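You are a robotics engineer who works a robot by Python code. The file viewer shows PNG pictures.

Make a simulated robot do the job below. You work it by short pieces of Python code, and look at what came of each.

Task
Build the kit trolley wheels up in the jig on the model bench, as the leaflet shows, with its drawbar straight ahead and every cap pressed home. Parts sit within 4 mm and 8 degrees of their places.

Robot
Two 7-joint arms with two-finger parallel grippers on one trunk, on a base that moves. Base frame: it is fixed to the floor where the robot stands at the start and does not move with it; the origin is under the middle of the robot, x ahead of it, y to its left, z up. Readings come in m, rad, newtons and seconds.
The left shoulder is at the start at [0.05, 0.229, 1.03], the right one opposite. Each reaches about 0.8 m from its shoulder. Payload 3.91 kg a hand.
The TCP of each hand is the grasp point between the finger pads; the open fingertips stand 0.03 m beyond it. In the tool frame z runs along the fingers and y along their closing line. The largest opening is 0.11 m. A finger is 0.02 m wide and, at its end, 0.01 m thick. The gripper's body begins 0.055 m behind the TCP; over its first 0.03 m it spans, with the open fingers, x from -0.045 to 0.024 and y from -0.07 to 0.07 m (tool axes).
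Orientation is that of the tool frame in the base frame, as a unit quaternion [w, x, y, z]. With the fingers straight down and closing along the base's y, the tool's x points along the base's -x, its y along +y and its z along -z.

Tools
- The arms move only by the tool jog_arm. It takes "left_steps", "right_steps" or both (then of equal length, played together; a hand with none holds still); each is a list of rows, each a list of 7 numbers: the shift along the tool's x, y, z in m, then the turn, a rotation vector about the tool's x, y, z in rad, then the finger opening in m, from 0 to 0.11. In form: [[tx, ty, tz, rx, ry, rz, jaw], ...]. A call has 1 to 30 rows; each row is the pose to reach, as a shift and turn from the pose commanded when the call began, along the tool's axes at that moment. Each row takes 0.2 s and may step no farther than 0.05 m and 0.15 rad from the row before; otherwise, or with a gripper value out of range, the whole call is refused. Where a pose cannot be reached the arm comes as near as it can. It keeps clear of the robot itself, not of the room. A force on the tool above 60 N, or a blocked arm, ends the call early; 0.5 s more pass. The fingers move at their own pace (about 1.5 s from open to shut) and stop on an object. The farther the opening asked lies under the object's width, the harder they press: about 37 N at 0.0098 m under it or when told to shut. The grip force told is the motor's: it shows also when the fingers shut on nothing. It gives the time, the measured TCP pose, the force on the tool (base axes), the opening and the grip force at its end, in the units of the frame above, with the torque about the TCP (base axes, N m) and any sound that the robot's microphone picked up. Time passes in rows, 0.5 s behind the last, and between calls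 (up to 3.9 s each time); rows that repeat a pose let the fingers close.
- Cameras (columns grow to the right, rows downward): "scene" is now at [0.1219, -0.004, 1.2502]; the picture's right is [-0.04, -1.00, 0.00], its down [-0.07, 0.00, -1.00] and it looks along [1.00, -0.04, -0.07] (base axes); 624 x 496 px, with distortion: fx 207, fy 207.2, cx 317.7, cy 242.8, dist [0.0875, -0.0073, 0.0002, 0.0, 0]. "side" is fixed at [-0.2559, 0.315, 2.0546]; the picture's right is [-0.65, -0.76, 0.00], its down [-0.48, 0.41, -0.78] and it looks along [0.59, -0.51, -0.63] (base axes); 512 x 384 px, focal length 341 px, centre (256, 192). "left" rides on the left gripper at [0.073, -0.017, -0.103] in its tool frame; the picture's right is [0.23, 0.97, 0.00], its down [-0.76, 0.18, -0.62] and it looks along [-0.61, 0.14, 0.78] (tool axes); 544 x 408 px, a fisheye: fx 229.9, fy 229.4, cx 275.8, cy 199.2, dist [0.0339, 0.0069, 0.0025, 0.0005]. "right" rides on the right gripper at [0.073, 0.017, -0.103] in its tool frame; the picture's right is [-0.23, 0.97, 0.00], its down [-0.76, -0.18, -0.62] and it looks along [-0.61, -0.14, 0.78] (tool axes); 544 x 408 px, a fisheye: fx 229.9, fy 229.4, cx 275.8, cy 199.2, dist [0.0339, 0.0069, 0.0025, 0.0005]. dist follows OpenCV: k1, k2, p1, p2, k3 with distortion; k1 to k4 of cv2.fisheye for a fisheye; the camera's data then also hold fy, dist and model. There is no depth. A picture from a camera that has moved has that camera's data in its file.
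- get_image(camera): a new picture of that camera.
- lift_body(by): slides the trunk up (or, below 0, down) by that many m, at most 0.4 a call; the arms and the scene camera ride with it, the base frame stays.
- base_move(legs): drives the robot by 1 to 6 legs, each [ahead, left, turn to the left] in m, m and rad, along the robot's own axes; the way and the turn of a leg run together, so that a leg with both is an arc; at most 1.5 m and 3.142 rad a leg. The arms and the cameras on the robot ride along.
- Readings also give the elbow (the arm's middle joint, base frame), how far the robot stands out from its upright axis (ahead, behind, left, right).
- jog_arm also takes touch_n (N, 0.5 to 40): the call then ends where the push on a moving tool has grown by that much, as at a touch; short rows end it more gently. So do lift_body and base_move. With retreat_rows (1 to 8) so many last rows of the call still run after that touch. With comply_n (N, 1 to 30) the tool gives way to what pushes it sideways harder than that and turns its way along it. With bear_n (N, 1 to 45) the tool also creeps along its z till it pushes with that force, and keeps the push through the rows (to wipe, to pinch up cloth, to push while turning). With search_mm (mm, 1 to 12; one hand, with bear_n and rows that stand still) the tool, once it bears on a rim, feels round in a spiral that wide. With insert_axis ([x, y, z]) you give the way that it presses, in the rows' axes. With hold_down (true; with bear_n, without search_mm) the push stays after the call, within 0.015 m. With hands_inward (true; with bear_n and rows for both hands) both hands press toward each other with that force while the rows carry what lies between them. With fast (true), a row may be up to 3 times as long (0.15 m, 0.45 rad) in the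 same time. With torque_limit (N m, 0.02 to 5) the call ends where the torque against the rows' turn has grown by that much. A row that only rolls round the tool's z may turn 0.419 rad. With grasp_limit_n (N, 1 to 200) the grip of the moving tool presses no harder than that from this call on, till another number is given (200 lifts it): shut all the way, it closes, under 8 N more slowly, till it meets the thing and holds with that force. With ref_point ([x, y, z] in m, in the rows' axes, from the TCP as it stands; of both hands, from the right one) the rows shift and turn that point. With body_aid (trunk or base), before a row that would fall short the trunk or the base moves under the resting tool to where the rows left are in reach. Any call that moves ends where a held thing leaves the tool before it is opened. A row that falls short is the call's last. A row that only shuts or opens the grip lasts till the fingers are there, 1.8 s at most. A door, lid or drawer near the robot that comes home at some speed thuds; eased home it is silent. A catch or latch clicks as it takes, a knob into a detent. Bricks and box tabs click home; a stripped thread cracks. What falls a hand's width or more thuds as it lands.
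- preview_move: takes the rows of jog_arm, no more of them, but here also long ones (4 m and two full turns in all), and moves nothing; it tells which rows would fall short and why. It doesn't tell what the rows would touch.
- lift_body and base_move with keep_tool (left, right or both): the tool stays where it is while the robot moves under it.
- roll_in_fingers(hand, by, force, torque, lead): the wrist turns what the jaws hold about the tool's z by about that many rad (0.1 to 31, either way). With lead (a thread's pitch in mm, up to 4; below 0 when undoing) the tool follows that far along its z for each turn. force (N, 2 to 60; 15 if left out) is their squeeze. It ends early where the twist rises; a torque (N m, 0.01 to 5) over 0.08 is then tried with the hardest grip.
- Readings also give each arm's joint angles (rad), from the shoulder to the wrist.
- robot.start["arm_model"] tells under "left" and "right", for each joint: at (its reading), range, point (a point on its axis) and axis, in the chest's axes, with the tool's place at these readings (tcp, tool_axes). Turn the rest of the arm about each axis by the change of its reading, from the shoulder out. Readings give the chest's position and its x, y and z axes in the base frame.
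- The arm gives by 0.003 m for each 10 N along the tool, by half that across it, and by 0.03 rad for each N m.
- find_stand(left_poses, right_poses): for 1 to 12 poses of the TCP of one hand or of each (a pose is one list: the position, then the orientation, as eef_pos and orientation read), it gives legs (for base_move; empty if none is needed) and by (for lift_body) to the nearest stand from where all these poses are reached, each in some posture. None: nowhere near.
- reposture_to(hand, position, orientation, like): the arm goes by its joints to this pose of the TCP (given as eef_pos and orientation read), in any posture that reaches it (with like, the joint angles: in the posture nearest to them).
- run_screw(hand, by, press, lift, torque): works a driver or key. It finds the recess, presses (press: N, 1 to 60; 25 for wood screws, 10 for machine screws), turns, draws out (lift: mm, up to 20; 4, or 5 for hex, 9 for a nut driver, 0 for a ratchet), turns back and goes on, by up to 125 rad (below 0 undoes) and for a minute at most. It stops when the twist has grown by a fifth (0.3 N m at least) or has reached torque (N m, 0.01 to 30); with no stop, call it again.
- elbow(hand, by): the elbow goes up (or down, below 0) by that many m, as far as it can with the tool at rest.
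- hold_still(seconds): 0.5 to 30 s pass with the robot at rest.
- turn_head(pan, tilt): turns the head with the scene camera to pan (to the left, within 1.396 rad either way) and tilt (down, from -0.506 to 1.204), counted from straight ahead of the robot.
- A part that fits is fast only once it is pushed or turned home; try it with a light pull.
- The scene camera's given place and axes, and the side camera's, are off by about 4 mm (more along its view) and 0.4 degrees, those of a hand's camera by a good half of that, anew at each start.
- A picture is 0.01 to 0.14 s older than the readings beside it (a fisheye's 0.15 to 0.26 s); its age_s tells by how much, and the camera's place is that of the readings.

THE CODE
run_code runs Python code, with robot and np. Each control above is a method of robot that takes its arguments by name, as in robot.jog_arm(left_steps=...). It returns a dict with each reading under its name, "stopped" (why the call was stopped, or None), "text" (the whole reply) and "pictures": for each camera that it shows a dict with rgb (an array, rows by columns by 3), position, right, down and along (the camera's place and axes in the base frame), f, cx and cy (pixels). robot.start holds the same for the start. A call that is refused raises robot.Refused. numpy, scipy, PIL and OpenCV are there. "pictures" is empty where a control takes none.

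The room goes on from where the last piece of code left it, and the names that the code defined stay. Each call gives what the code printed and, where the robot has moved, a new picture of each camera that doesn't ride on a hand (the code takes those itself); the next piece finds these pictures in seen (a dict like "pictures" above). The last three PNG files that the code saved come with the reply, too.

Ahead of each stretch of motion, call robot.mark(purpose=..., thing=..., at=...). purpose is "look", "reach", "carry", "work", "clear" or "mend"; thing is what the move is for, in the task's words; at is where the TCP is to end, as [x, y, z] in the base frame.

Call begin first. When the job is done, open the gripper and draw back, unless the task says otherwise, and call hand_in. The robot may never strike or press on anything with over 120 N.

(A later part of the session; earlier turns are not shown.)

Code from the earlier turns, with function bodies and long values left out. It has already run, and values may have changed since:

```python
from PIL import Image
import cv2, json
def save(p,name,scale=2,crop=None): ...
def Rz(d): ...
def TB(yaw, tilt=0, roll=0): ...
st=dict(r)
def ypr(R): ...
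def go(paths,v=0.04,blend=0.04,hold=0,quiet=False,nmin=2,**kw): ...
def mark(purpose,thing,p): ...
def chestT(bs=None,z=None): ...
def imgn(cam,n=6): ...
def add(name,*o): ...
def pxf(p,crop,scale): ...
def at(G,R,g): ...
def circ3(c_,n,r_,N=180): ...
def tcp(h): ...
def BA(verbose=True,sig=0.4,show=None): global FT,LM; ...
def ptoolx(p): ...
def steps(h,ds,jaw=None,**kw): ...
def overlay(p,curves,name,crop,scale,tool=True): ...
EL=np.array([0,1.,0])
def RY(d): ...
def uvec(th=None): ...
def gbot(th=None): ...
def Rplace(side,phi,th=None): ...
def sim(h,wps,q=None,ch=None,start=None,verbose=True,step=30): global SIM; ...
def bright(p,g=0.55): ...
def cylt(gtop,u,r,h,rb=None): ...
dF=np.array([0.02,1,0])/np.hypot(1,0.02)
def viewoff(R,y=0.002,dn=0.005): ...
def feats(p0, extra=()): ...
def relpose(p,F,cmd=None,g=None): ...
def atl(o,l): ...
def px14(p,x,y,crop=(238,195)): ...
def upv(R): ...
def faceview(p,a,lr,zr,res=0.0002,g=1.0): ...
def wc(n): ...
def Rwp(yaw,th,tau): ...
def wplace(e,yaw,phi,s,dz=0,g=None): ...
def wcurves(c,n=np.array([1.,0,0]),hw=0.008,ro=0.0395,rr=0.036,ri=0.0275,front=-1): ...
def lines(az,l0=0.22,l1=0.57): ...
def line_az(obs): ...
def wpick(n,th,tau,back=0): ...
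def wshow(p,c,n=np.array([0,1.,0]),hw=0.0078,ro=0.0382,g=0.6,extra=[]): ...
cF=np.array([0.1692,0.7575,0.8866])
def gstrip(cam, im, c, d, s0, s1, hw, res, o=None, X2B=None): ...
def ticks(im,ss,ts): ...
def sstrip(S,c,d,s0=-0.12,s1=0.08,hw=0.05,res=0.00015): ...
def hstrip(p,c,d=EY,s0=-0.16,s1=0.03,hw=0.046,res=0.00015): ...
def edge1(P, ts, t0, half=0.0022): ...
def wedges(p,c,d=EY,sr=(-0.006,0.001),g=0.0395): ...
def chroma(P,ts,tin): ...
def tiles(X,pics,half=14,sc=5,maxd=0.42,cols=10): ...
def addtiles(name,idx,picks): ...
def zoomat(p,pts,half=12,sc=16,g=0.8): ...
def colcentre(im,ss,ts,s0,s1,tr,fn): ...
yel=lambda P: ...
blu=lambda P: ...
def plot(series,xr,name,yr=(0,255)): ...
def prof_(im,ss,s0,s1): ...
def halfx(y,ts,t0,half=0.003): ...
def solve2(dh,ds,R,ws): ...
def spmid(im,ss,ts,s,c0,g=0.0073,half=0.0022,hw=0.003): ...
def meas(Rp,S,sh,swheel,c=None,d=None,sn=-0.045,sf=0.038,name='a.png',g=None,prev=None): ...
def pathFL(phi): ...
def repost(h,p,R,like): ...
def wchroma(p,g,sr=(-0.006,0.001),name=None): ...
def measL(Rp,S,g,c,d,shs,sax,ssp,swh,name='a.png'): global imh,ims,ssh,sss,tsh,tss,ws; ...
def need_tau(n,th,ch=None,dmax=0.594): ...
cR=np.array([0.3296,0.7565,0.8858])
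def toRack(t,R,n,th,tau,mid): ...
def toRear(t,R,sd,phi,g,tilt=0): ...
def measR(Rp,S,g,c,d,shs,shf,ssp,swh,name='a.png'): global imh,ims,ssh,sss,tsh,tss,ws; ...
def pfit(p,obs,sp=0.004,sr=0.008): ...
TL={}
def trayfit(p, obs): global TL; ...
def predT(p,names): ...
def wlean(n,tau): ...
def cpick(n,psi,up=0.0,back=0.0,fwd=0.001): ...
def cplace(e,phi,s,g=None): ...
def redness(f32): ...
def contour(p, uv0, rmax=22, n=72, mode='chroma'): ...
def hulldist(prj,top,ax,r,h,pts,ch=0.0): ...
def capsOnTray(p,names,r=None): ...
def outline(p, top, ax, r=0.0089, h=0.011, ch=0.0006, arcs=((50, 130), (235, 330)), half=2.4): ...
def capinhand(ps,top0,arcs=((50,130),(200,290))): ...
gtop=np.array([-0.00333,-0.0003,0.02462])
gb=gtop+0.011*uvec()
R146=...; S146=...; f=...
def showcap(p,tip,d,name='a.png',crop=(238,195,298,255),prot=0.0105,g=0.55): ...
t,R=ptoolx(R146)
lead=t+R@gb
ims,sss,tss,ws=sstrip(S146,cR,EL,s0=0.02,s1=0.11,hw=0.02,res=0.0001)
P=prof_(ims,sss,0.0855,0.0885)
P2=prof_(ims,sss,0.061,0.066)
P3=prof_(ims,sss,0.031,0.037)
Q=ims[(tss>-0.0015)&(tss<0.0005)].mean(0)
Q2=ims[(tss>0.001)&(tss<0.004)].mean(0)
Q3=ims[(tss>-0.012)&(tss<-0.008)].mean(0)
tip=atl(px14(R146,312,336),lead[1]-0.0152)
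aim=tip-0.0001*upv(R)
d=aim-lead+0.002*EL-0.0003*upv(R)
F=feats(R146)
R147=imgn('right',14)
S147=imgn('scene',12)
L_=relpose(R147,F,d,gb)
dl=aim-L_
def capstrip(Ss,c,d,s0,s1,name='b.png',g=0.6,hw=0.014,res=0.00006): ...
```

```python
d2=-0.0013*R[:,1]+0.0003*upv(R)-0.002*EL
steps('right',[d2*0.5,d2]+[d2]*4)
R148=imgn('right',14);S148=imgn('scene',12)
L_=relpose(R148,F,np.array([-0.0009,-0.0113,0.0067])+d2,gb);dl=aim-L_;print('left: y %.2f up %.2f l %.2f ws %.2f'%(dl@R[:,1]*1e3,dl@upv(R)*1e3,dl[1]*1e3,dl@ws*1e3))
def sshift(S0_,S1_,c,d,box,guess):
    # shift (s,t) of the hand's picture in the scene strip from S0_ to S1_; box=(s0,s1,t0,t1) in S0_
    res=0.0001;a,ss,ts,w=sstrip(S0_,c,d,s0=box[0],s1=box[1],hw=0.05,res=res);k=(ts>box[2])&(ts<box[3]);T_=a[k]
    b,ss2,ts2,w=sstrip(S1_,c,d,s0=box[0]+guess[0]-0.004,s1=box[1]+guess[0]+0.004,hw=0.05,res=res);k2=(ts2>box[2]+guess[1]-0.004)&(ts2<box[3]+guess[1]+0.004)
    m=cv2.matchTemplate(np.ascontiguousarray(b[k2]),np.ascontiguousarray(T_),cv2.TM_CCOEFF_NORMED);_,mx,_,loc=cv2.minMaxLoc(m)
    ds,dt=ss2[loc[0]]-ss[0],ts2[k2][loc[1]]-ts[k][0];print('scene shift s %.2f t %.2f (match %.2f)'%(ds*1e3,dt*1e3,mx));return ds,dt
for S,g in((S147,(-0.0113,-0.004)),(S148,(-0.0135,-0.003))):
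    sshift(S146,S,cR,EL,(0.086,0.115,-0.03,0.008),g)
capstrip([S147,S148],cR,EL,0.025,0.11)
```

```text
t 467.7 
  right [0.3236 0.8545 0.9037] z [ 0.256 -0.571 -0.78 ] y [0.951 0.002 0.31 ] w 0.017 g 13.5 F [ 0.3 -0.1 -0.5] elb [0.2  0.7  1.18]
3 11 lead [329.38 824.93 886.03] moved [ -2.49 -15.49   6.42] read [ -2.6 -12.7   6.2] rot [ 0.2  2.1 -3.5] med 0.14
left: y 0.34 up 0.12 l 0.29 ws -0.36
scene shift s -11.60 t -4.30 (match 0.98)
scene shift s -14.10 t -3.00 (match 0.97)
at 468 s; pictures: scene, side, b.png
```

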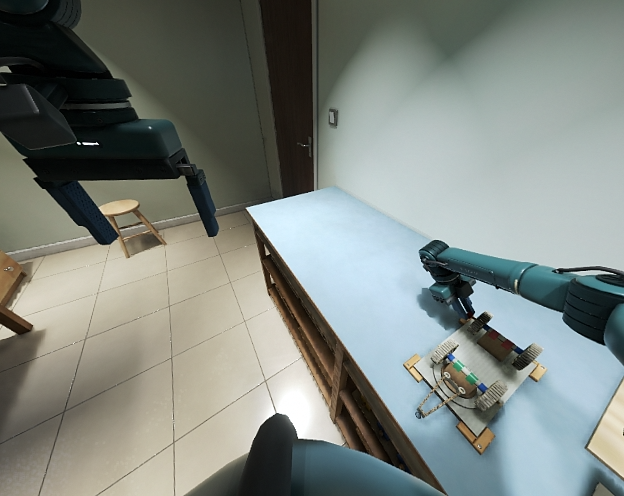

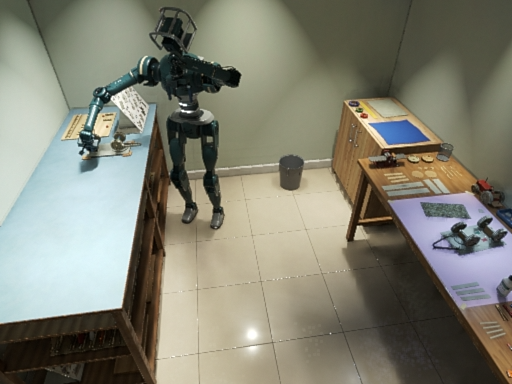

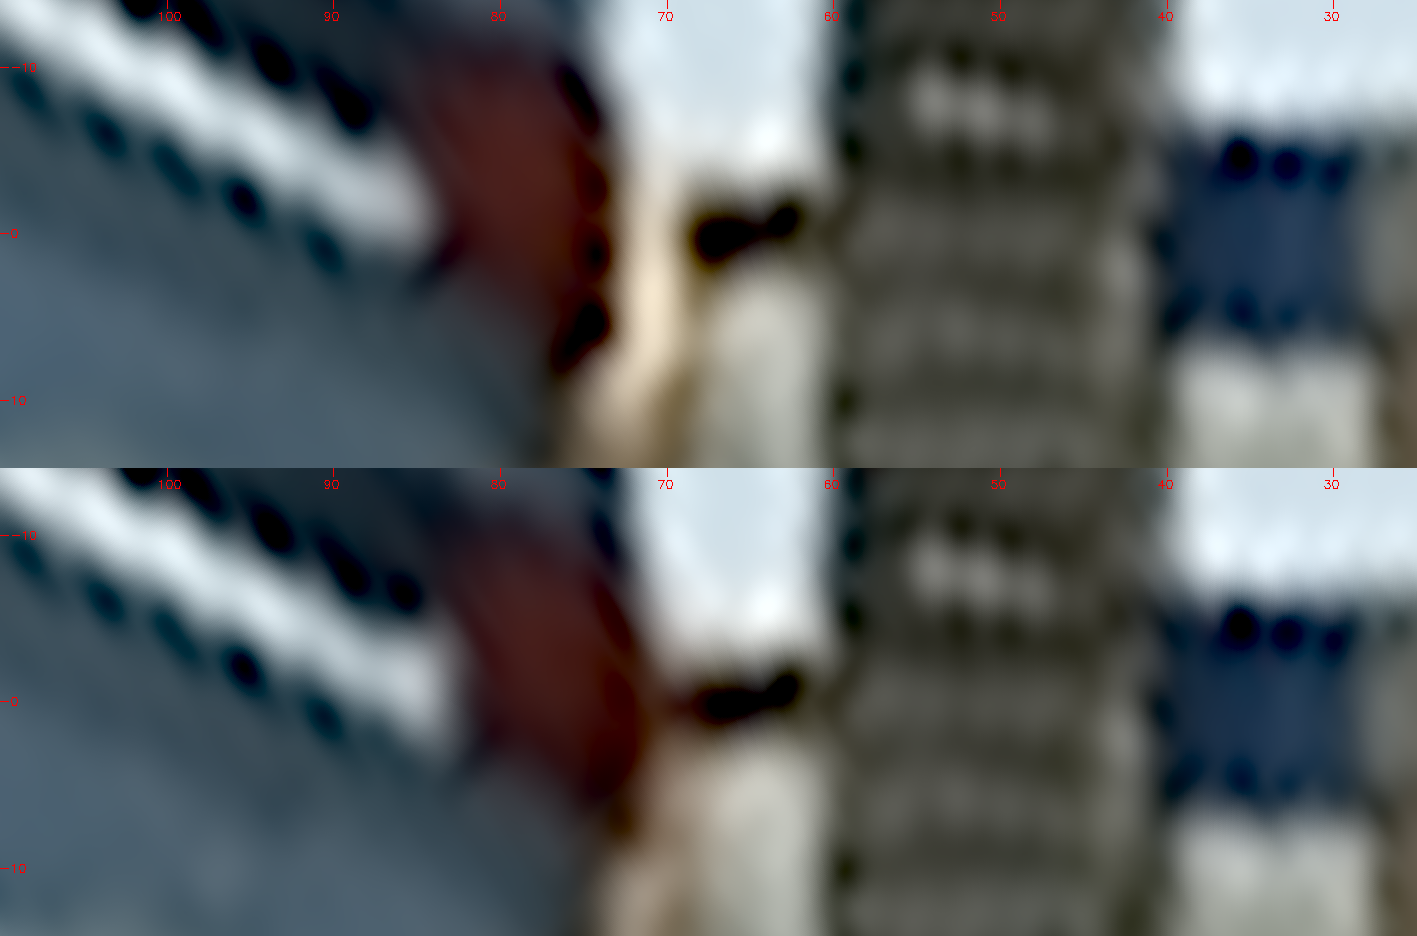

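```python
e=0.0002*R[:,1]
r=steps('right',[e-EL*0.001*k for k in range(1,8)]+[e-EL*0.007]*3,touch_n=4);print(r.get('heard'))
R149=imgn('right',14);S149=imgn('scene',12)
sshift(S148,S149,cR,EL,(0.073,0.102,-0.03,0.005),(-0.007,0))
print('far wheel',end=' ');sshift(S148,S149,cR,EL,(-0.066,-0.036,-0.045,0.045),(0,0))
capstrip([S148,S149],cR,EL,-0.08,0.10,res=0.00012,hw=0.02)
```

```text
t 469.9 
  right [0.3247 0.8476 0.9049] z [ 0.256 -0.571 -0.78 ] y [0.95  0.002 0.311] w 0.017 g 14.2 F [-0.4  0.1 -1.1] elb [0.21 0.69 1.18]
None
scene shift s -6.20 t -1.30 (match 0.97)
far wheel scene shift s -2.50 t 0.50 (match 0.96)
at 470 s; pictures: scene, side, b.png
```

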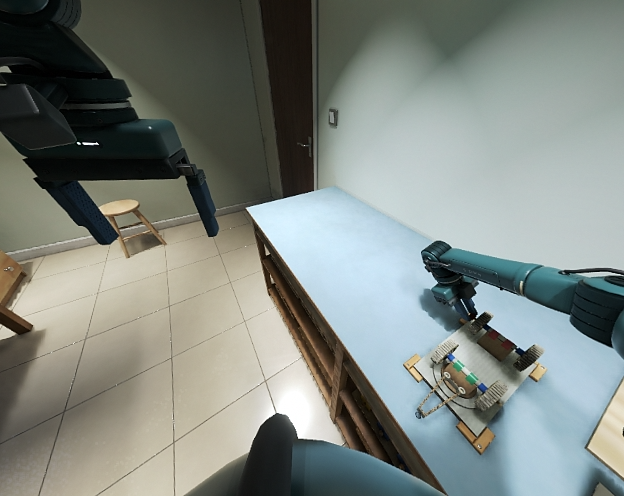

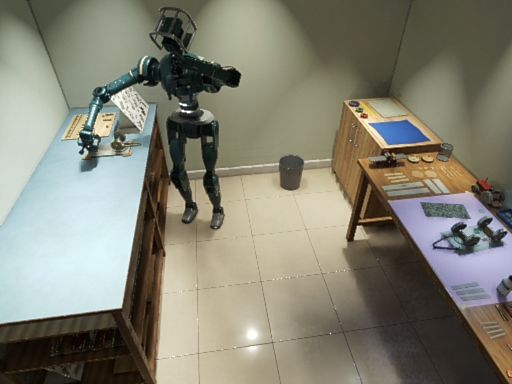

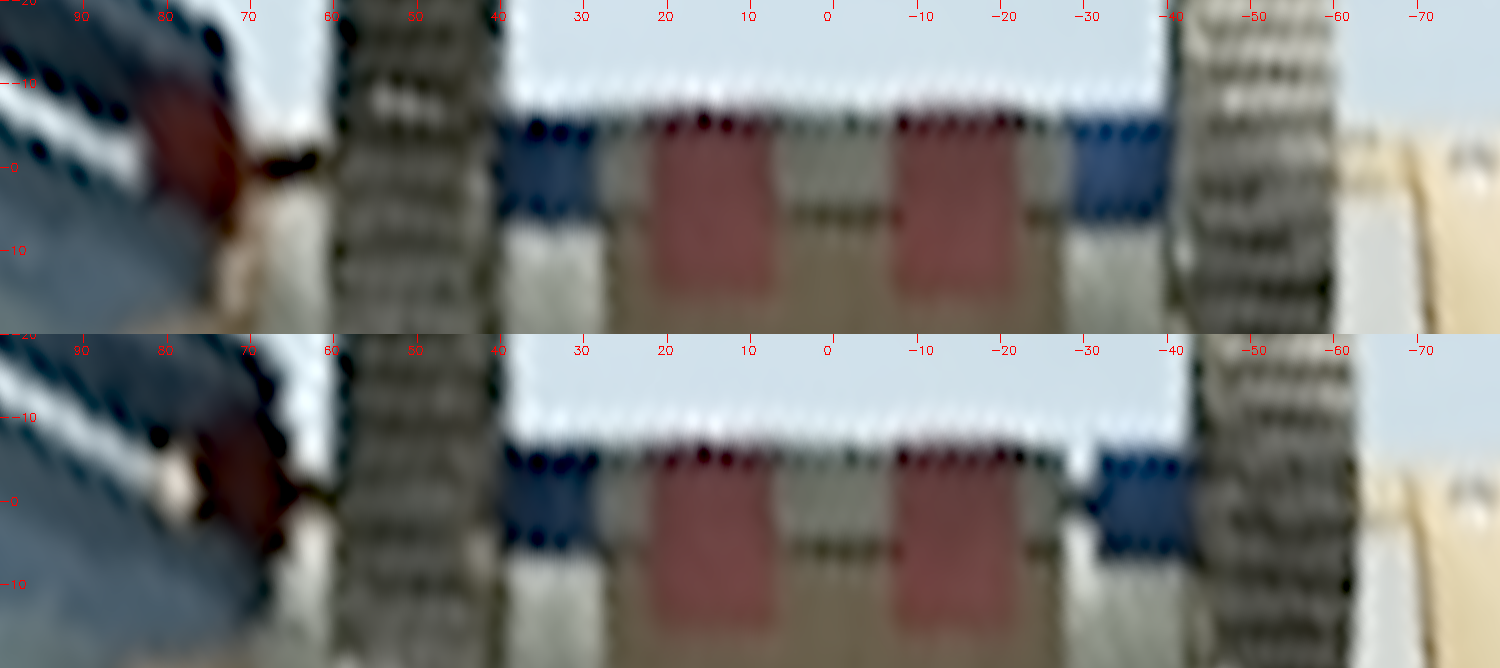

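```python
L_=relpose(R149,F,np.array([-0.0015,-0.0203,0.0072]),gb);dl=aim-L_;print('left: y %.2f up %.2f l %.2f ws %.2f'%(dl@R[:,1]*1e3,dl@upv(R)*1e3,dl[1]*1e3,dl@ws*1e3),dl)
sshift(S146,S149,cR,EL,(0.086,0.115,-0.03,0.008),(-0.0203,-0.004))
print(st['right_joint angles'],chestT()[0])
save(R149['sh'][::-1,::-1],'a.png',3,(20,140,524,408))
```

```text
2 9 lead [330.56 818.38 886.33] moved [ -1.32 -22.03   6.72] read [ -1.5 -19.6   7.4] rot [-0.5  3.  -6.3] med 0.2
left: y -0.86 up 0.18 l 6.83 ws 0.67 [-0.0009  0.0068 -0.0001]
scene shift s -20.10 t -4.40 (match 0.97)
[1.115, 0.846, -1.538, 1.04, -2.053, 1.723, -0.042] [-0.3041  0.6393  1.2728]
at 470 s; pictures: a.png
```

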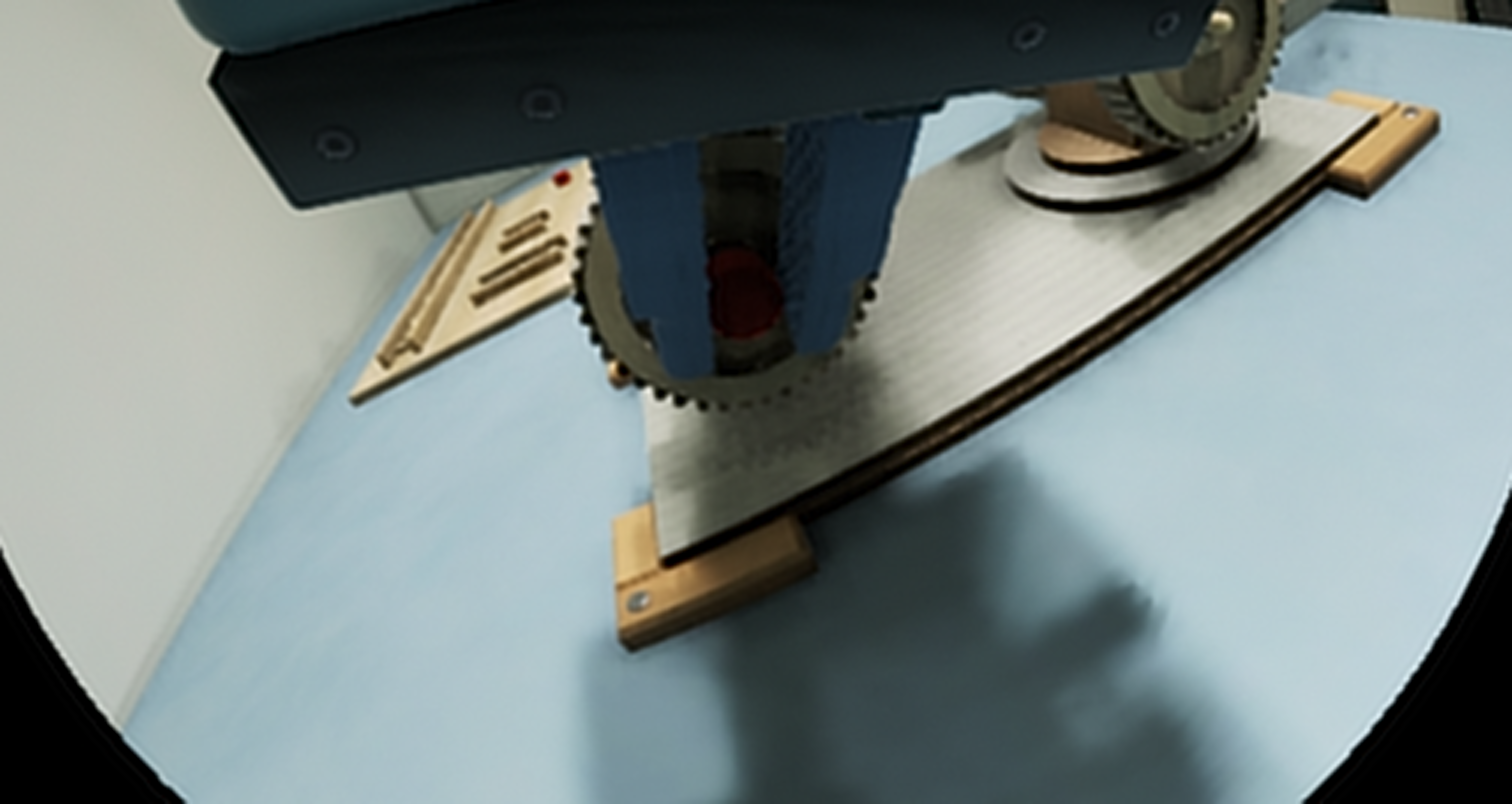

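```python
e=np.array([-0.0009,0,-0.0006])
r=steps('right',[e,e]+[e-EL*0.0025*k/3 for k in range(1,4)]+[e-EL*0.0025]*3);print(r.get('heard'))
R150=imgn('right',14);S150=imgn('scene',12)
sshift(S148,S150,cR,EL,(0.073,0.102,-0.03,0.005),(-0.009,0))
print('far wheel',end=' ');sshift(S149,S150,cR,EL,(-0.068,-0.028,-0.045,0.045),(0,0))
L_=relpose(R150,F,np.array([-0.0024,-0.0228,0.0066]),gb);dl=aim-L_;print('left',dl)
capstrip([S149,S150],cR,EL,-0.08,0.10,res=0.00012,hw=0.02)
```

```text
t 471.6 
  right [0.3235 0.8444 0.9037] z [ 0.255 -0.571 -0.78 ] y [0.951 0.003 0.309] w 0.017 g 14.3 F [0.1 0.6 0.2] elb [0.21 0.69 1.18]
None
scene shift s -8.30 t 0.40 (match 0.97)
far wheel scene shift s -0.20 t -0.50 (match 0.99)
2 7 lead [329.15 815.22 885.27] moved [ -2.73 -25.19   5.66] read [ -2.7 -22.8   6.3] rot [ 0.5  3.9 -7.8] med 0.22
left [0.0005 0.01   0.001 ]
at 472 s; pictures: scene, side, b.png
```

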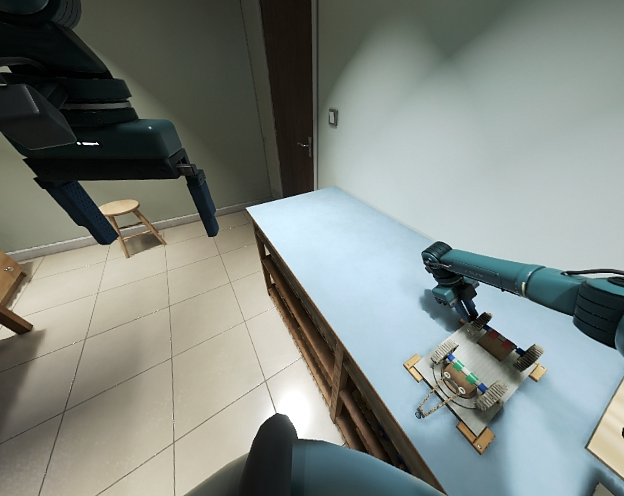

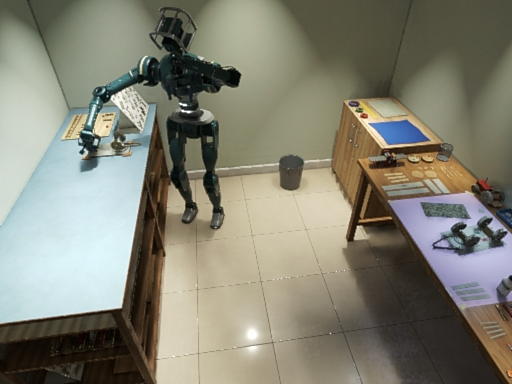

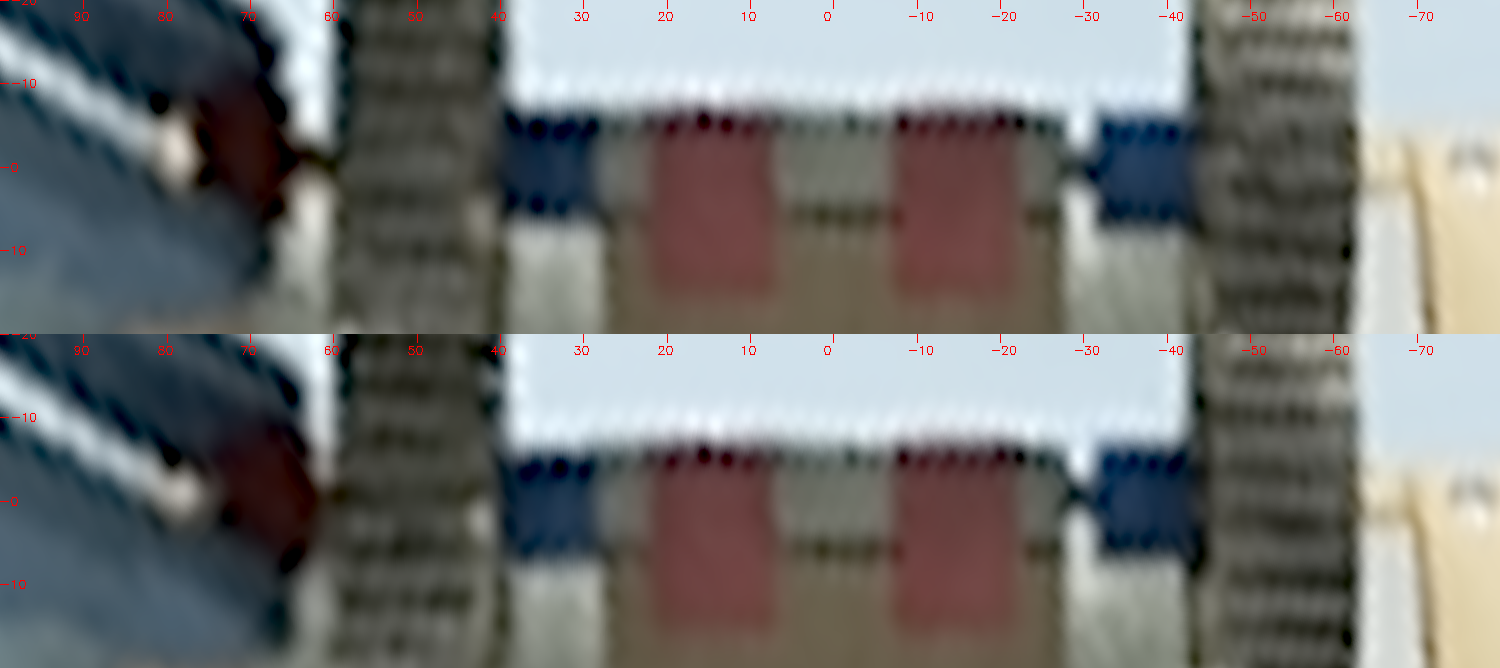

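```python
mark('work','red cap',tcp('right')[0]-0.004*EL)
r=steps('right',[-EL*0.0008*k for k in range(1,6)]+[-EL*0.004]*3,touch_n=4);print(r.get('heard'),r['stopped'])
R151=imgn('right',14);S151=imgn('scene',12)
sshift(S148,S151,cR,EL,(0.075,0.102,-0.03,0.003),(-0.012,0))
print('far wheel',end=' ');sshift(S150,S151,cR,EL,(-0.068,-0.034,-0.045,0.045),(0,0))
capstrip([S150,S151],cR,EL,-0.08,0.10,res=0.00012,hw=0.02)
```

```text
t 473.4 
  right [0.3222 0.8405 0.904 ] z [ 0.254 -0.57  -0.781] y [0.951 0.001 0.309] w 0.017 g 13.8 F [-0.5  1.5 -0.2] elb [0.21 0.68 1.18]
None None
scene shift s -13.60 t 1.00 (match 0.99)
far wheel scene shift s -1.30 t 0.60 (match 0.97)
at 473 s; pictures: scene, side, b.png
```

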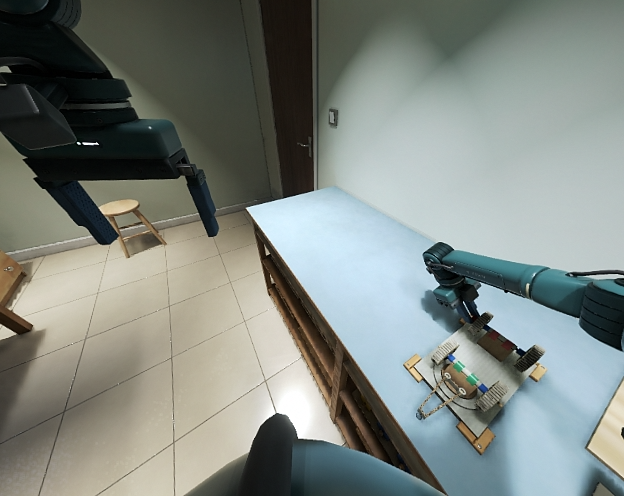

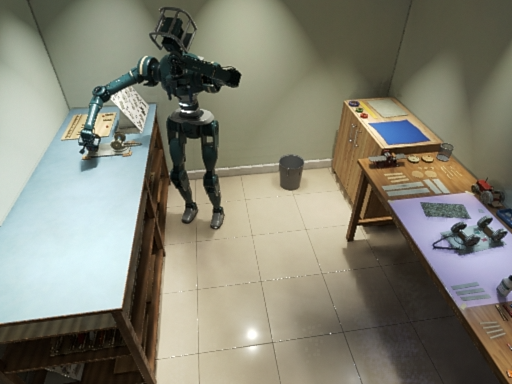

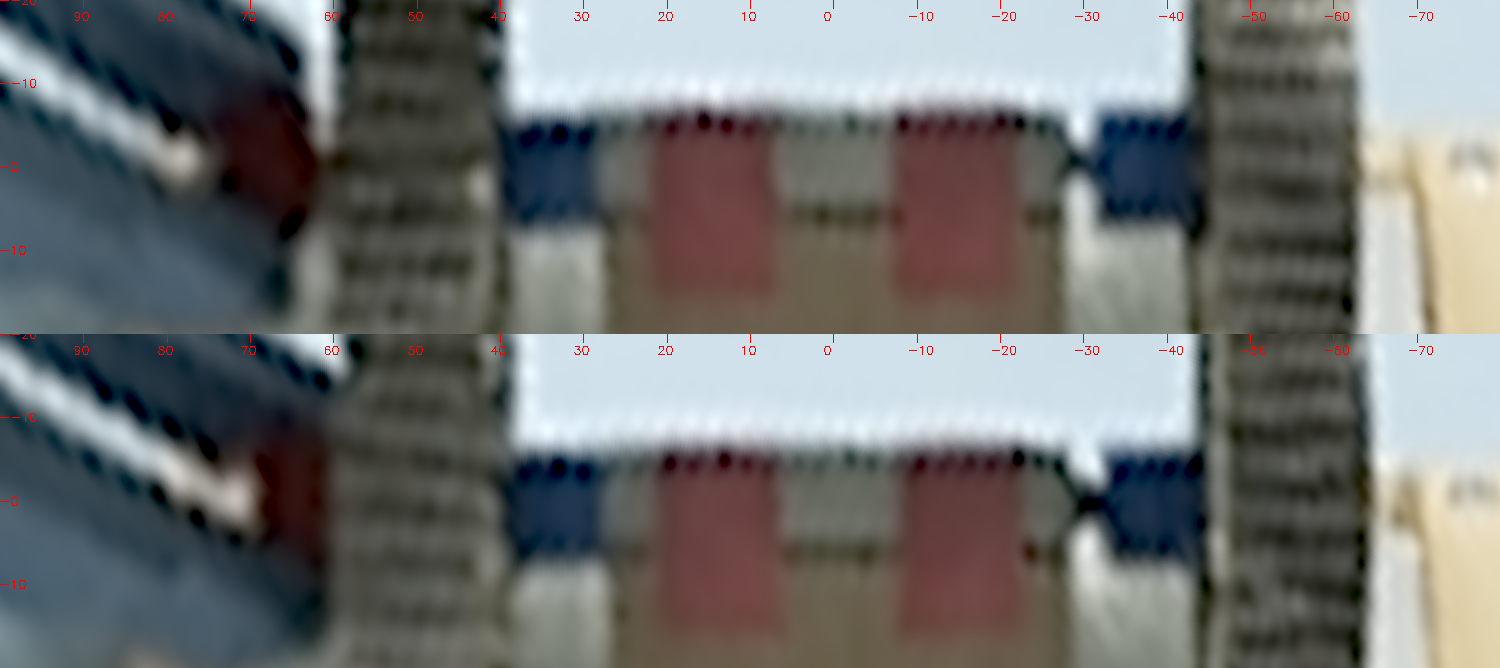

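```python
def sedges(S,c,d,tr,guesses,ch=1):
    im,ss,ts,w=sstrip(S,c,d,s0=-0.09,s1=0.11,hw=0.03,res=0.0001);y=im[(ts>tr[0])&(ts<tr[1])].mean(0)[::-1,ch];return [round(float(halfx(y,ss[::-1],g*1e-3,0.0025))*1e3,2) for g in guesses]
for n,S in(('146',S146),('148',S148),('149',S149),('150',S150),('151',S151)):
    o=-3 if n>'148' else 0
    print(n,'block',sedges(S,cR,EL,(0.012,0.022),(27.5,-27.8)),'RL wheel',sedges(S,cR,EL,(-0.025,-0.012),(39,60.5)),'RR wheel',sedges(S,cR,EL,(-0.025,-0.012),(-39.5+o,-60+o)))
print(r['text'][-300:])
```

```text
146 block [27.73, -29.48] RL wheel [39.21, 60.6] RR wheel [-39.64, -59.59]
148 block [27.78, -27.95] RL wheel [39.35, 60.55] RR wheel [-39.72, -59.76]
149 block [27.82, -27.94] RL wheel [38.96, 60.26] RR wheel [-42.37, -62.55]
150 block [27.69, -28.09] RL wheel [39.28, 60.11] RR wheel [-42.25, -62.47]
151 block [27.01, -29.02] RL wheel [38.13, 58.93] RR wheel [-43.21, -64.02]
]
trunk travel left (down, up): [-0.492, 0.011]
robot x, y, heading: [1.6533, -0.7327, 2.171]
stands out: [0.57, 0.295, 0.478, 0.53]
chest position: [1.6516, -0.7301, 1.2728]
chest axes: [[-0.5664, 0.8241, -0.0002], [-0.8241, -0.5664, -0.0001], [-0.0001, 0.0001, 1.0]]
head pan, tilt: [-0.148, 0.649]
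at 473 s; pictures: none, as the robot has not moved
```

```python
t,R=tcp('right')
def toCap(t,R,n,psi,mids,ret):
    pk,Rk=cpick(n,psi);pp,_=cpick(n,psi,up=0.018,back=0.006)
    return [(t+ret,R,0.03)]+mids+[(pp+[0.0,0.03,0.06],Rk,0.033),(pp,Rk,0.033),(pk,Rk,0.033)]
def toEnd(t,R,tip,sd,phi,mids,g=None,yaw=0):
    RA=Rz(yaw)@Rplace(sd,phi);dd=Rz(yaw)@EL*sd;pA=at(tip-0.016*dd+viewoff(RA,0.002,0.006),RA,gb if g is None else g)
    return [(t+[0,0,0.04],R)]+mids+[(pA-0.008*dd+0.05*upv(RA),RA),(pA,RA),(pA+0.026*dd+0.006*upv(RA),RA)]
tipRR=np.array([0.3296,0.6875,0.8860]);tipFR=np.array([0.1678,0.6885,0.8860]);tipFL=np.array([0.1705,0.823,0.8860])
for n,psi in(('red3',-60),('red4',-85),('red1',-110)):
    print(n);w=toCap(t,R,n,psi,[(np.array([0.34,0.86,1.0]),R,0.033),(np.array([0.40,0.66,1.02]),TB(230,0),0.033),(np.array([0.41,0.46,0.99]),TB(160,-35),0.033)],np.array([0.001,0.018,0.012]))
    q=sim('right',w)
    for phi in(10,25):
        w2=toEnd(w[-1][0],w[-1][1],tipRR,1,phi,[(np.array([0.42,0.45,0.99]),TB(110,-15))]);print('  RR',phi,end=' ');sim('right',w2,q=q,start=w[-1][:2])
    for phi in(46,55):
        w2=toEnd(w[-1][0],w[-1][1],tipFR,1,phi,[(np.array([0.42,0.45,0.99]),TB(110,-15)),(np.array([0.31,0.62,0.99]),RY(30)@TB(90,25))],yaw=-1.1);print('  FR',phi,end=' ');sim('right',w2,q=q,start=w[-1][:2])
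```

```text
red3
right err 0.0000 {'leaf': 0.038, 'wall': 0.239, 'back': 0.208, 'bench': 0.028, 'obj': 0.012} margin 0.12 dq 0.18 q4 0.94 q6 0.58 q [ 0.54  1.43 -2.2   0.94 -2.01  0.58  2.62] elb [0.21 0.49 1.21]
  RR 10 right err 0.0000 {'leaf': 0.043, 'wall': 0.239, 'back': 0.213, 'bench': 0.035, 'obj': 0.019} margin 0.37 dq 0.16 q4 0.97 q6 0.59 q [ 1.36  1.77 -2.18  1.45 -0.41  0.68  1.62] elb [0.19 0.43 1.27]
  RR 25 right err 0.0000 {'leaf': 0.043, 'wall': 0.239, 'back': 0.212, 'bench': 0.035, 'obj': 0.019} margin 0.37 dq 0.13 q4 0.97 q6 0.59 q [ 1.25  1.61 -2.18  1.19 -0.16  1.    1.6 ] elb [0.21 0.47 1.26]
  FR 46 right err 0.0000 {'leaf': 0.02, 'wall': 0.239, 'back': 0.213, 'bench': 0.035, 'obj': 0.019} margin 0.37 dq 0.14 q4 0.97 q6 0.59 q [ 1.08  1.7  -2.17  1.62 -0.06  0.93  1.66] elb [0.2  0.45 1.27]
  FR 55 right err 0.0000 {'leaf': 0.029, 'wall': 0.239, 'back': 0.213, 'bench': 0.035, 'obj': 0.019} margin 0.37 dq 0.15 q4 0.97 q6 0.59 q [ 1.01  1.6  -2.18  1.48  0.06  1.11  1.66] elb [0.21 0.47 1.26]
red4
right err 0.0000 {'leaf': 0.04, 'wall': 0.243, 'back': 0.208, 'bench': 0.028, 'obj': 0.012} margin 0.12 dq 0.17 q4 1.03 q6 0.73 q [ 0.62  1.46 -2.2   1.03 -1.65  0.84  2.59] elb [0.22 0.49 1.23]
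  RR 10 right err 0.0000 {'leaf': 0.043, 'wall': 0.256, 'back': 0.215, 'bench': 0.035, 'obj': 0.018} margin 0.37 dq 0.21 q4 1.06 q6 0.68 q [ 1.36  1.77 -2.18  1.45 -0.41  0.68  1.62] elb [0.19 0.43 1.27]
  RR 25 right err 0.0000 {'leaf': 0.043, 'wall': 0.256, 'back': 0.212, 'bench': 0.035, 'obj': 0.018} margin 0.37 dq 0.12 q4 1.06 q6 0.86 q [ 1.25  1.61 -2.18  1.19 -0.16  1.    1.6 ] elb [0.21 0.47 1.26]
  FR 46 right err 0.0000 {'leaf': 0.02, 'wall': 0.256, 'back': 0.215, 'bench': 0.035, 'obj': 0.018} margin 0.37 dq 0.16 q4 1.06 q6 0.86 q [ 1.08  1.7  -2.17  1.62 -0.06  0.93  1.66] elb [0.2  0.45 1.27]
  FR 55 right err 0.0000 {'leaf': 0.029, 'wall': 0.256, 'back': 0.215, 'bench': 0.035, 'obj': 0.018} margin 0.37 dq 0.17 q4 1.06 q6 0.86 q [ 1.01  1.6  -2.18  1.48  0.06  1.11  1.66] elb [0.21 0.47 1.26]
red1
right err 0.0000 {'leaf': 0.047, 'wall': 0.244, 'back': 0.208, 'bench': 0.028, 'obj': 0.012} margin 0.12 dq 0.13 q4 1.05 q6 0.73 q [ 0.99  1.36 -2.17  1.11 -1.44  1.39  2.83] elb [0.23 0.53 1.22]
  RR 10 right err 0.0000 {'leaf': 0.051, 'wall': 0.261, 'back': 0.216, 'bench': 0.035, 'obj': 0.019} margin 0.15 dq 0.29 q4 1.14 q6 0.68 q [ 1.36  1.77 -2.18  1.45 -0.41  0.68  1.62] elb [0.19 0.43 1.27]
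  RR 25 right err 0.0000 {'leaf': 0.051, 'wall': 0.268, 'back': 0.212, 'bench': 0.035, 'obj': 0.019} margin 0.15 dq 0.19 q4 1.14 q6 1.00 q [ 1.24  1.61 -2.18  1.19 -0.16  1.    1.6 ] elb [0.21 0.47 1.26]
  FR 46 right err 0.0000 {'leaf': 0.02, 'wall': 0.268, 'back': 0.216, 'bench': 0.035, 'obj': 0.019} margin 0.15 dq 0.23 q4 1.14 q6 0.93 q [ 1.08  1.7  -2.17  1.62 -0.06  0.93  1.66] elb [0.2  0.45 1.27]
  FR 55 right err 0.0000 {'leaf': 0.029, 'wall': 0.267, 'back': 0.215, 'bench': 0.035, 'obj': 0.019} margin 0.15 dq 0.21 q4 1.14 q6 1.11 q [ 1.01  1.6  -2.18  1.48  0.06  1.11  1.66] elb [0.21 0.47 1.26]
at 473 s; pictures: none, as the robot has not moved
```

```python
w=toCap(t,R,'red3',-60,[(np.array([0.34,0.86,1.0]),R,0.033),(np.array([0.40,0.66,1.02]),TB(230,0),0.033),(np.array([0.41,0.46,0.99]),TB(160,-35),0.033)],np.array([0.001,0.018,0.012]))
w[0]=(w[0][0],w[0][1],0.027);pk,Rk=w[-1][:2]
mark('clear','red cap',w[0][0])
steps('right',[0.0008*EL,0.001*EL],jaw=0.027)
mark('reach','red cap',pk)
go({'right':w[:-1]},v=0.035,hold=3)
R152=imgn('right',12);S152=imgn('scene',12);save(R152['sh'][::-1,::-1],'a.png',3,(20,140,524,408));f=pxf(R152,(20,140),3)
predT(R152,['red1','red3','red4']);print(chestT()[0],st['right_joint angles'])
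Image.fromarray(np.vstack([ticks(*sstrip(S152,cF,dF,s0=-0.1,s1=0.1,hw=0.045)[:3]),ticks(*sstrip(S152,cR,EL,s0=-0.1,s1=0.1,hw=0.045)[:3])])).save('b.png')
```

```text
t 474.6 ['heard: snap']
  right [0.3234 0.8415 0.9046] z [ 0.256 -0.571 -0.78 ] y [0.951 0.003 0.31 ] w 0.027 g 0.0 F [ 0.3  0.5 -0.2] elb [0.21 0.68 1.18]
t 483.0 
  right [0.4352 0.2937 0.8716] z [ 0.409 -0.708 -0.575] y [-0.867 -0.499 -0.002] w 0.0325 g 0.0 F [ 0.1  0.3 -0.5] elb [0.21 0.49 1.24]
red1 471 -520
red3 744 306
red4 424 212
[-0.305   0.6404  1.2695] [0.972, 1.501, -2.58, 1.061, -2.089, 0.62, 2.667]
at 483 s; pictures: scene, side, a.png, b.png
```

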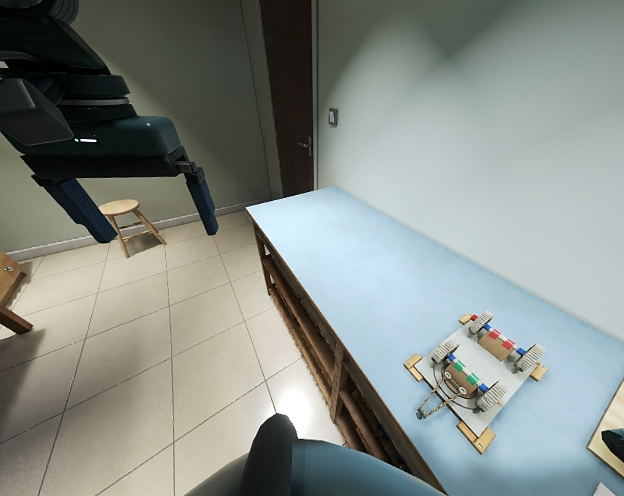

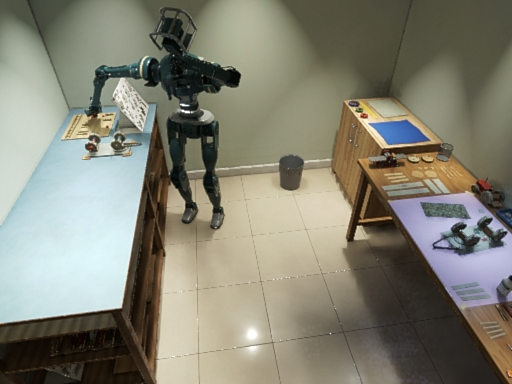

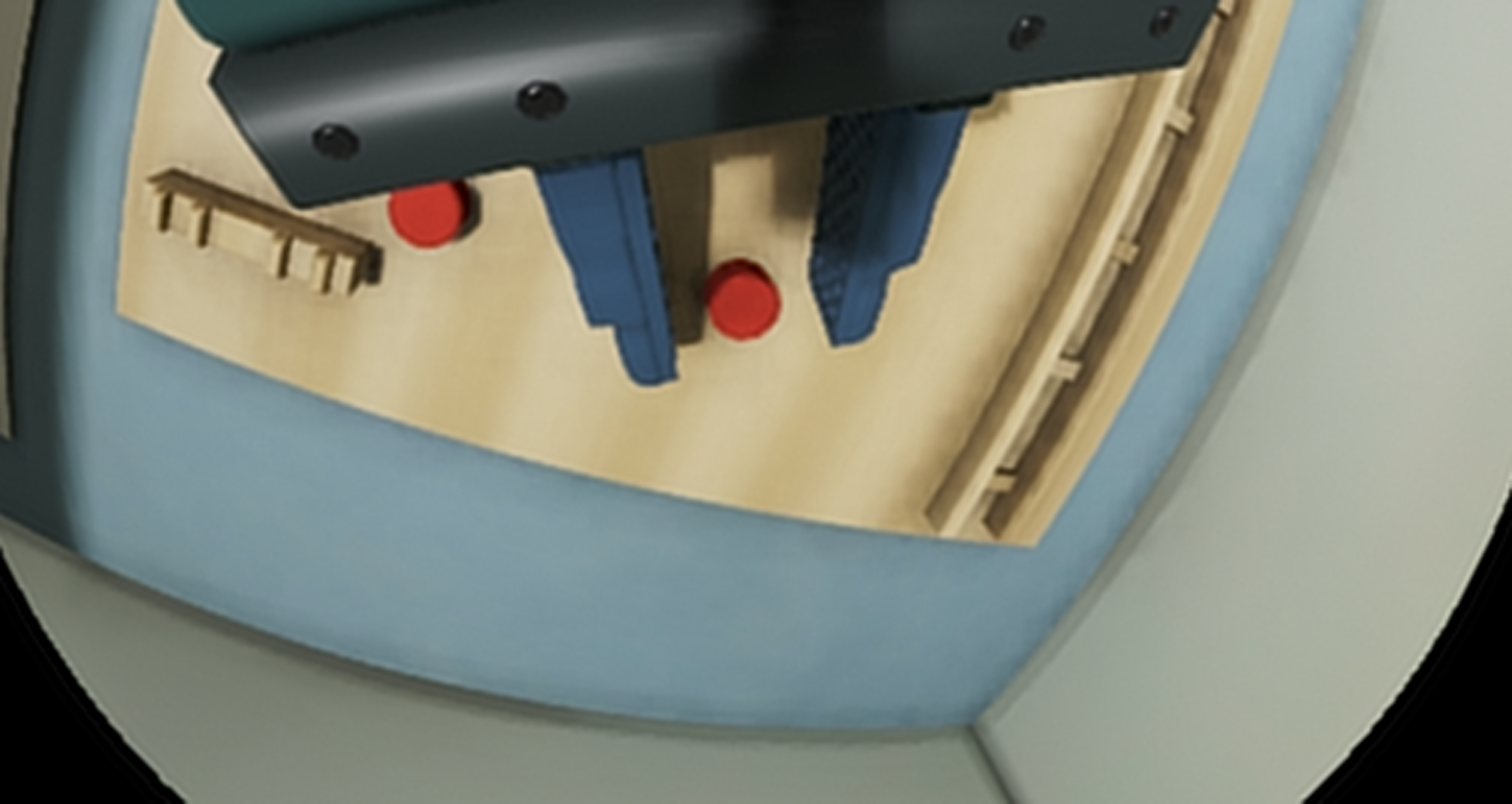

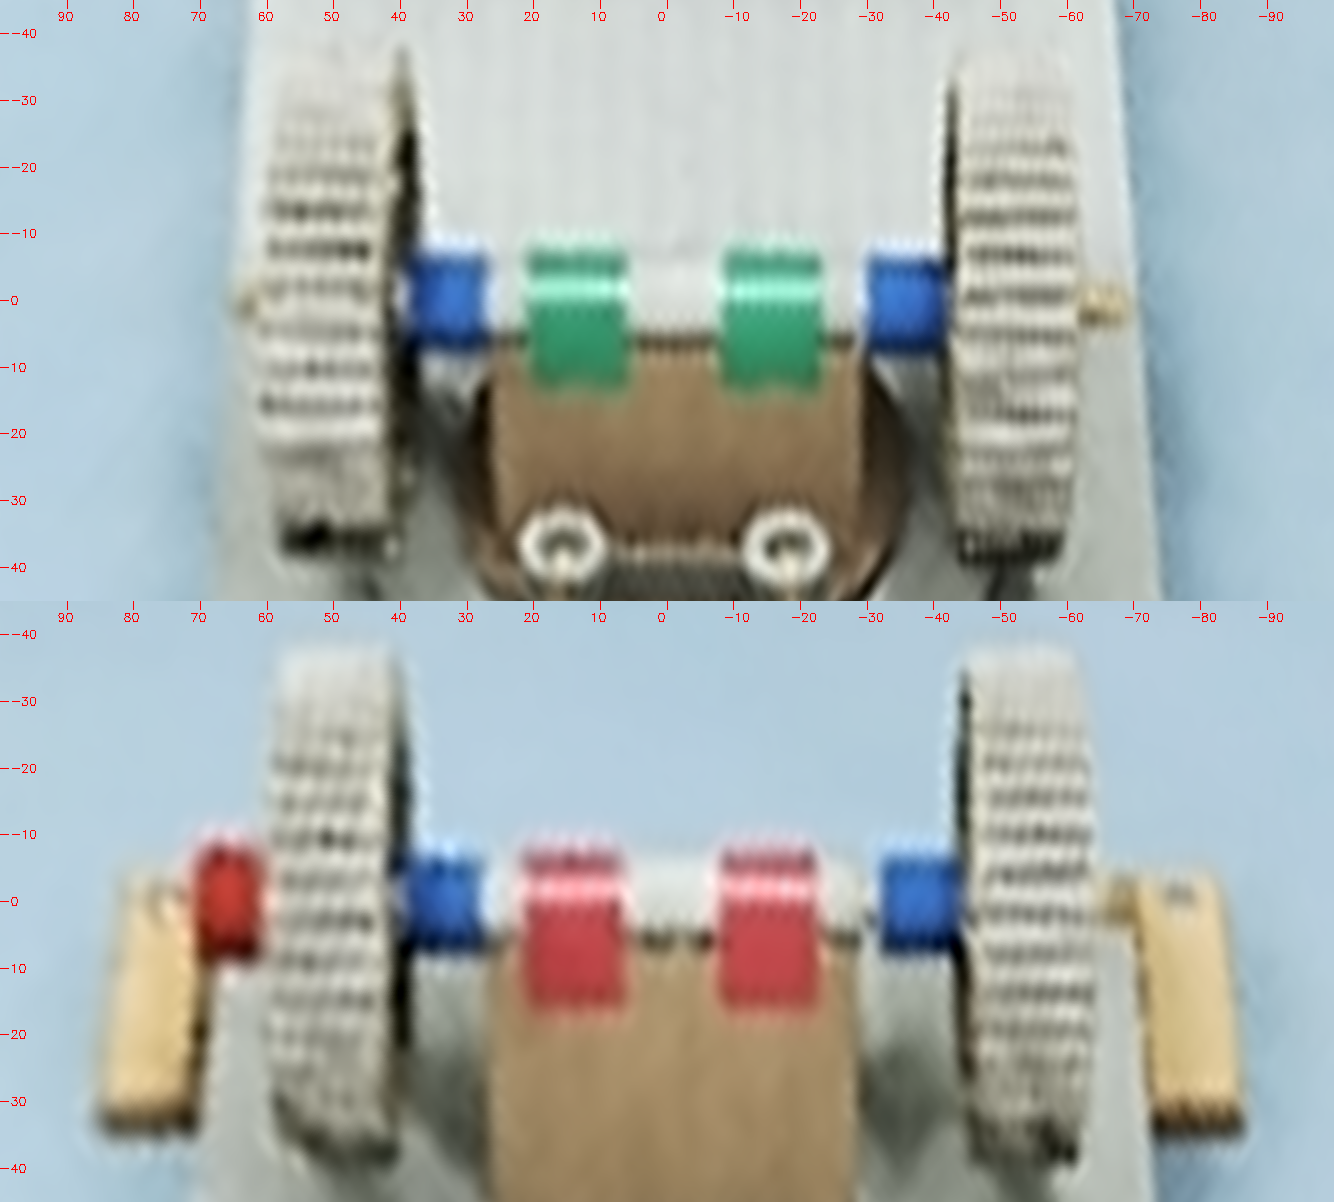

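```python
import inspect
o=capsOnTray(R152,['red3'])
print(TL['red3'],o['red3'])
t,R0_=ptoolx(R152);print(t+R0_@gbot(), tcp('right')[0]+tcp('right')[1]@gbot(), ypr(R0_))
print(st['right_joints'] if 'right_joints' in st else [k for k in st])
save(R152['sh'][::-1,::-1],'a.png',3,(20,140,524,408))
```

```text
r 8.86 h 10.93 med 0.15 {'red3': array([0.4511, 0.2715])}
[0.4505 0.272  0.8376] [0.4511 0.2715 0.8377]
[0.4447 0.2768 0.8432] [0.4451 0.2767 0.8434] ('z', array([ 0.41 , -0.707, -0.576]), 'y', array([-0.866, -0.5  , -0.002]))
['stopped', 'text', 'time_s', 'left_eef_pos', 'left_orientation', 'left_force', 'left_ft_torque', 'left_width', 'left_grasp_force', 'left_joint angles', 'left_elbow', 'right_eef_pos', 'right_orientation', 'right_force', 'right_ft_torque', 'right_width', 'right_grasp_force', 'right_joint angles', 'right_elbow', 'trunk travel left (down, up)', 'robot x, y, heading', 'stands out', 'chest position', 'chest axes', 'head pan, tilt', 'pictures', "right joints allow a turn about the tool's z of", 'left_mean force', 'right_mean force', 'stopped in row 3 (right hand)', 'stopped in row 5 (right hand)', 'the right tool went since the first touch', 'stopped in row 8 (right hand)', 'stopped in row 9 (right hand)', 'heard', 'stopped in row 11 (right hand)', 'stopped in row 12 (right hand)', 'stopped in row 14 (right hand)', 'stopped in row 10 (right hand)', 'stopped in row 7 (right hand)', 'stopped in row 2 (right hand)', 'stopped in row 6 (right hand)']
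at 483 s; pictures: a.png
```

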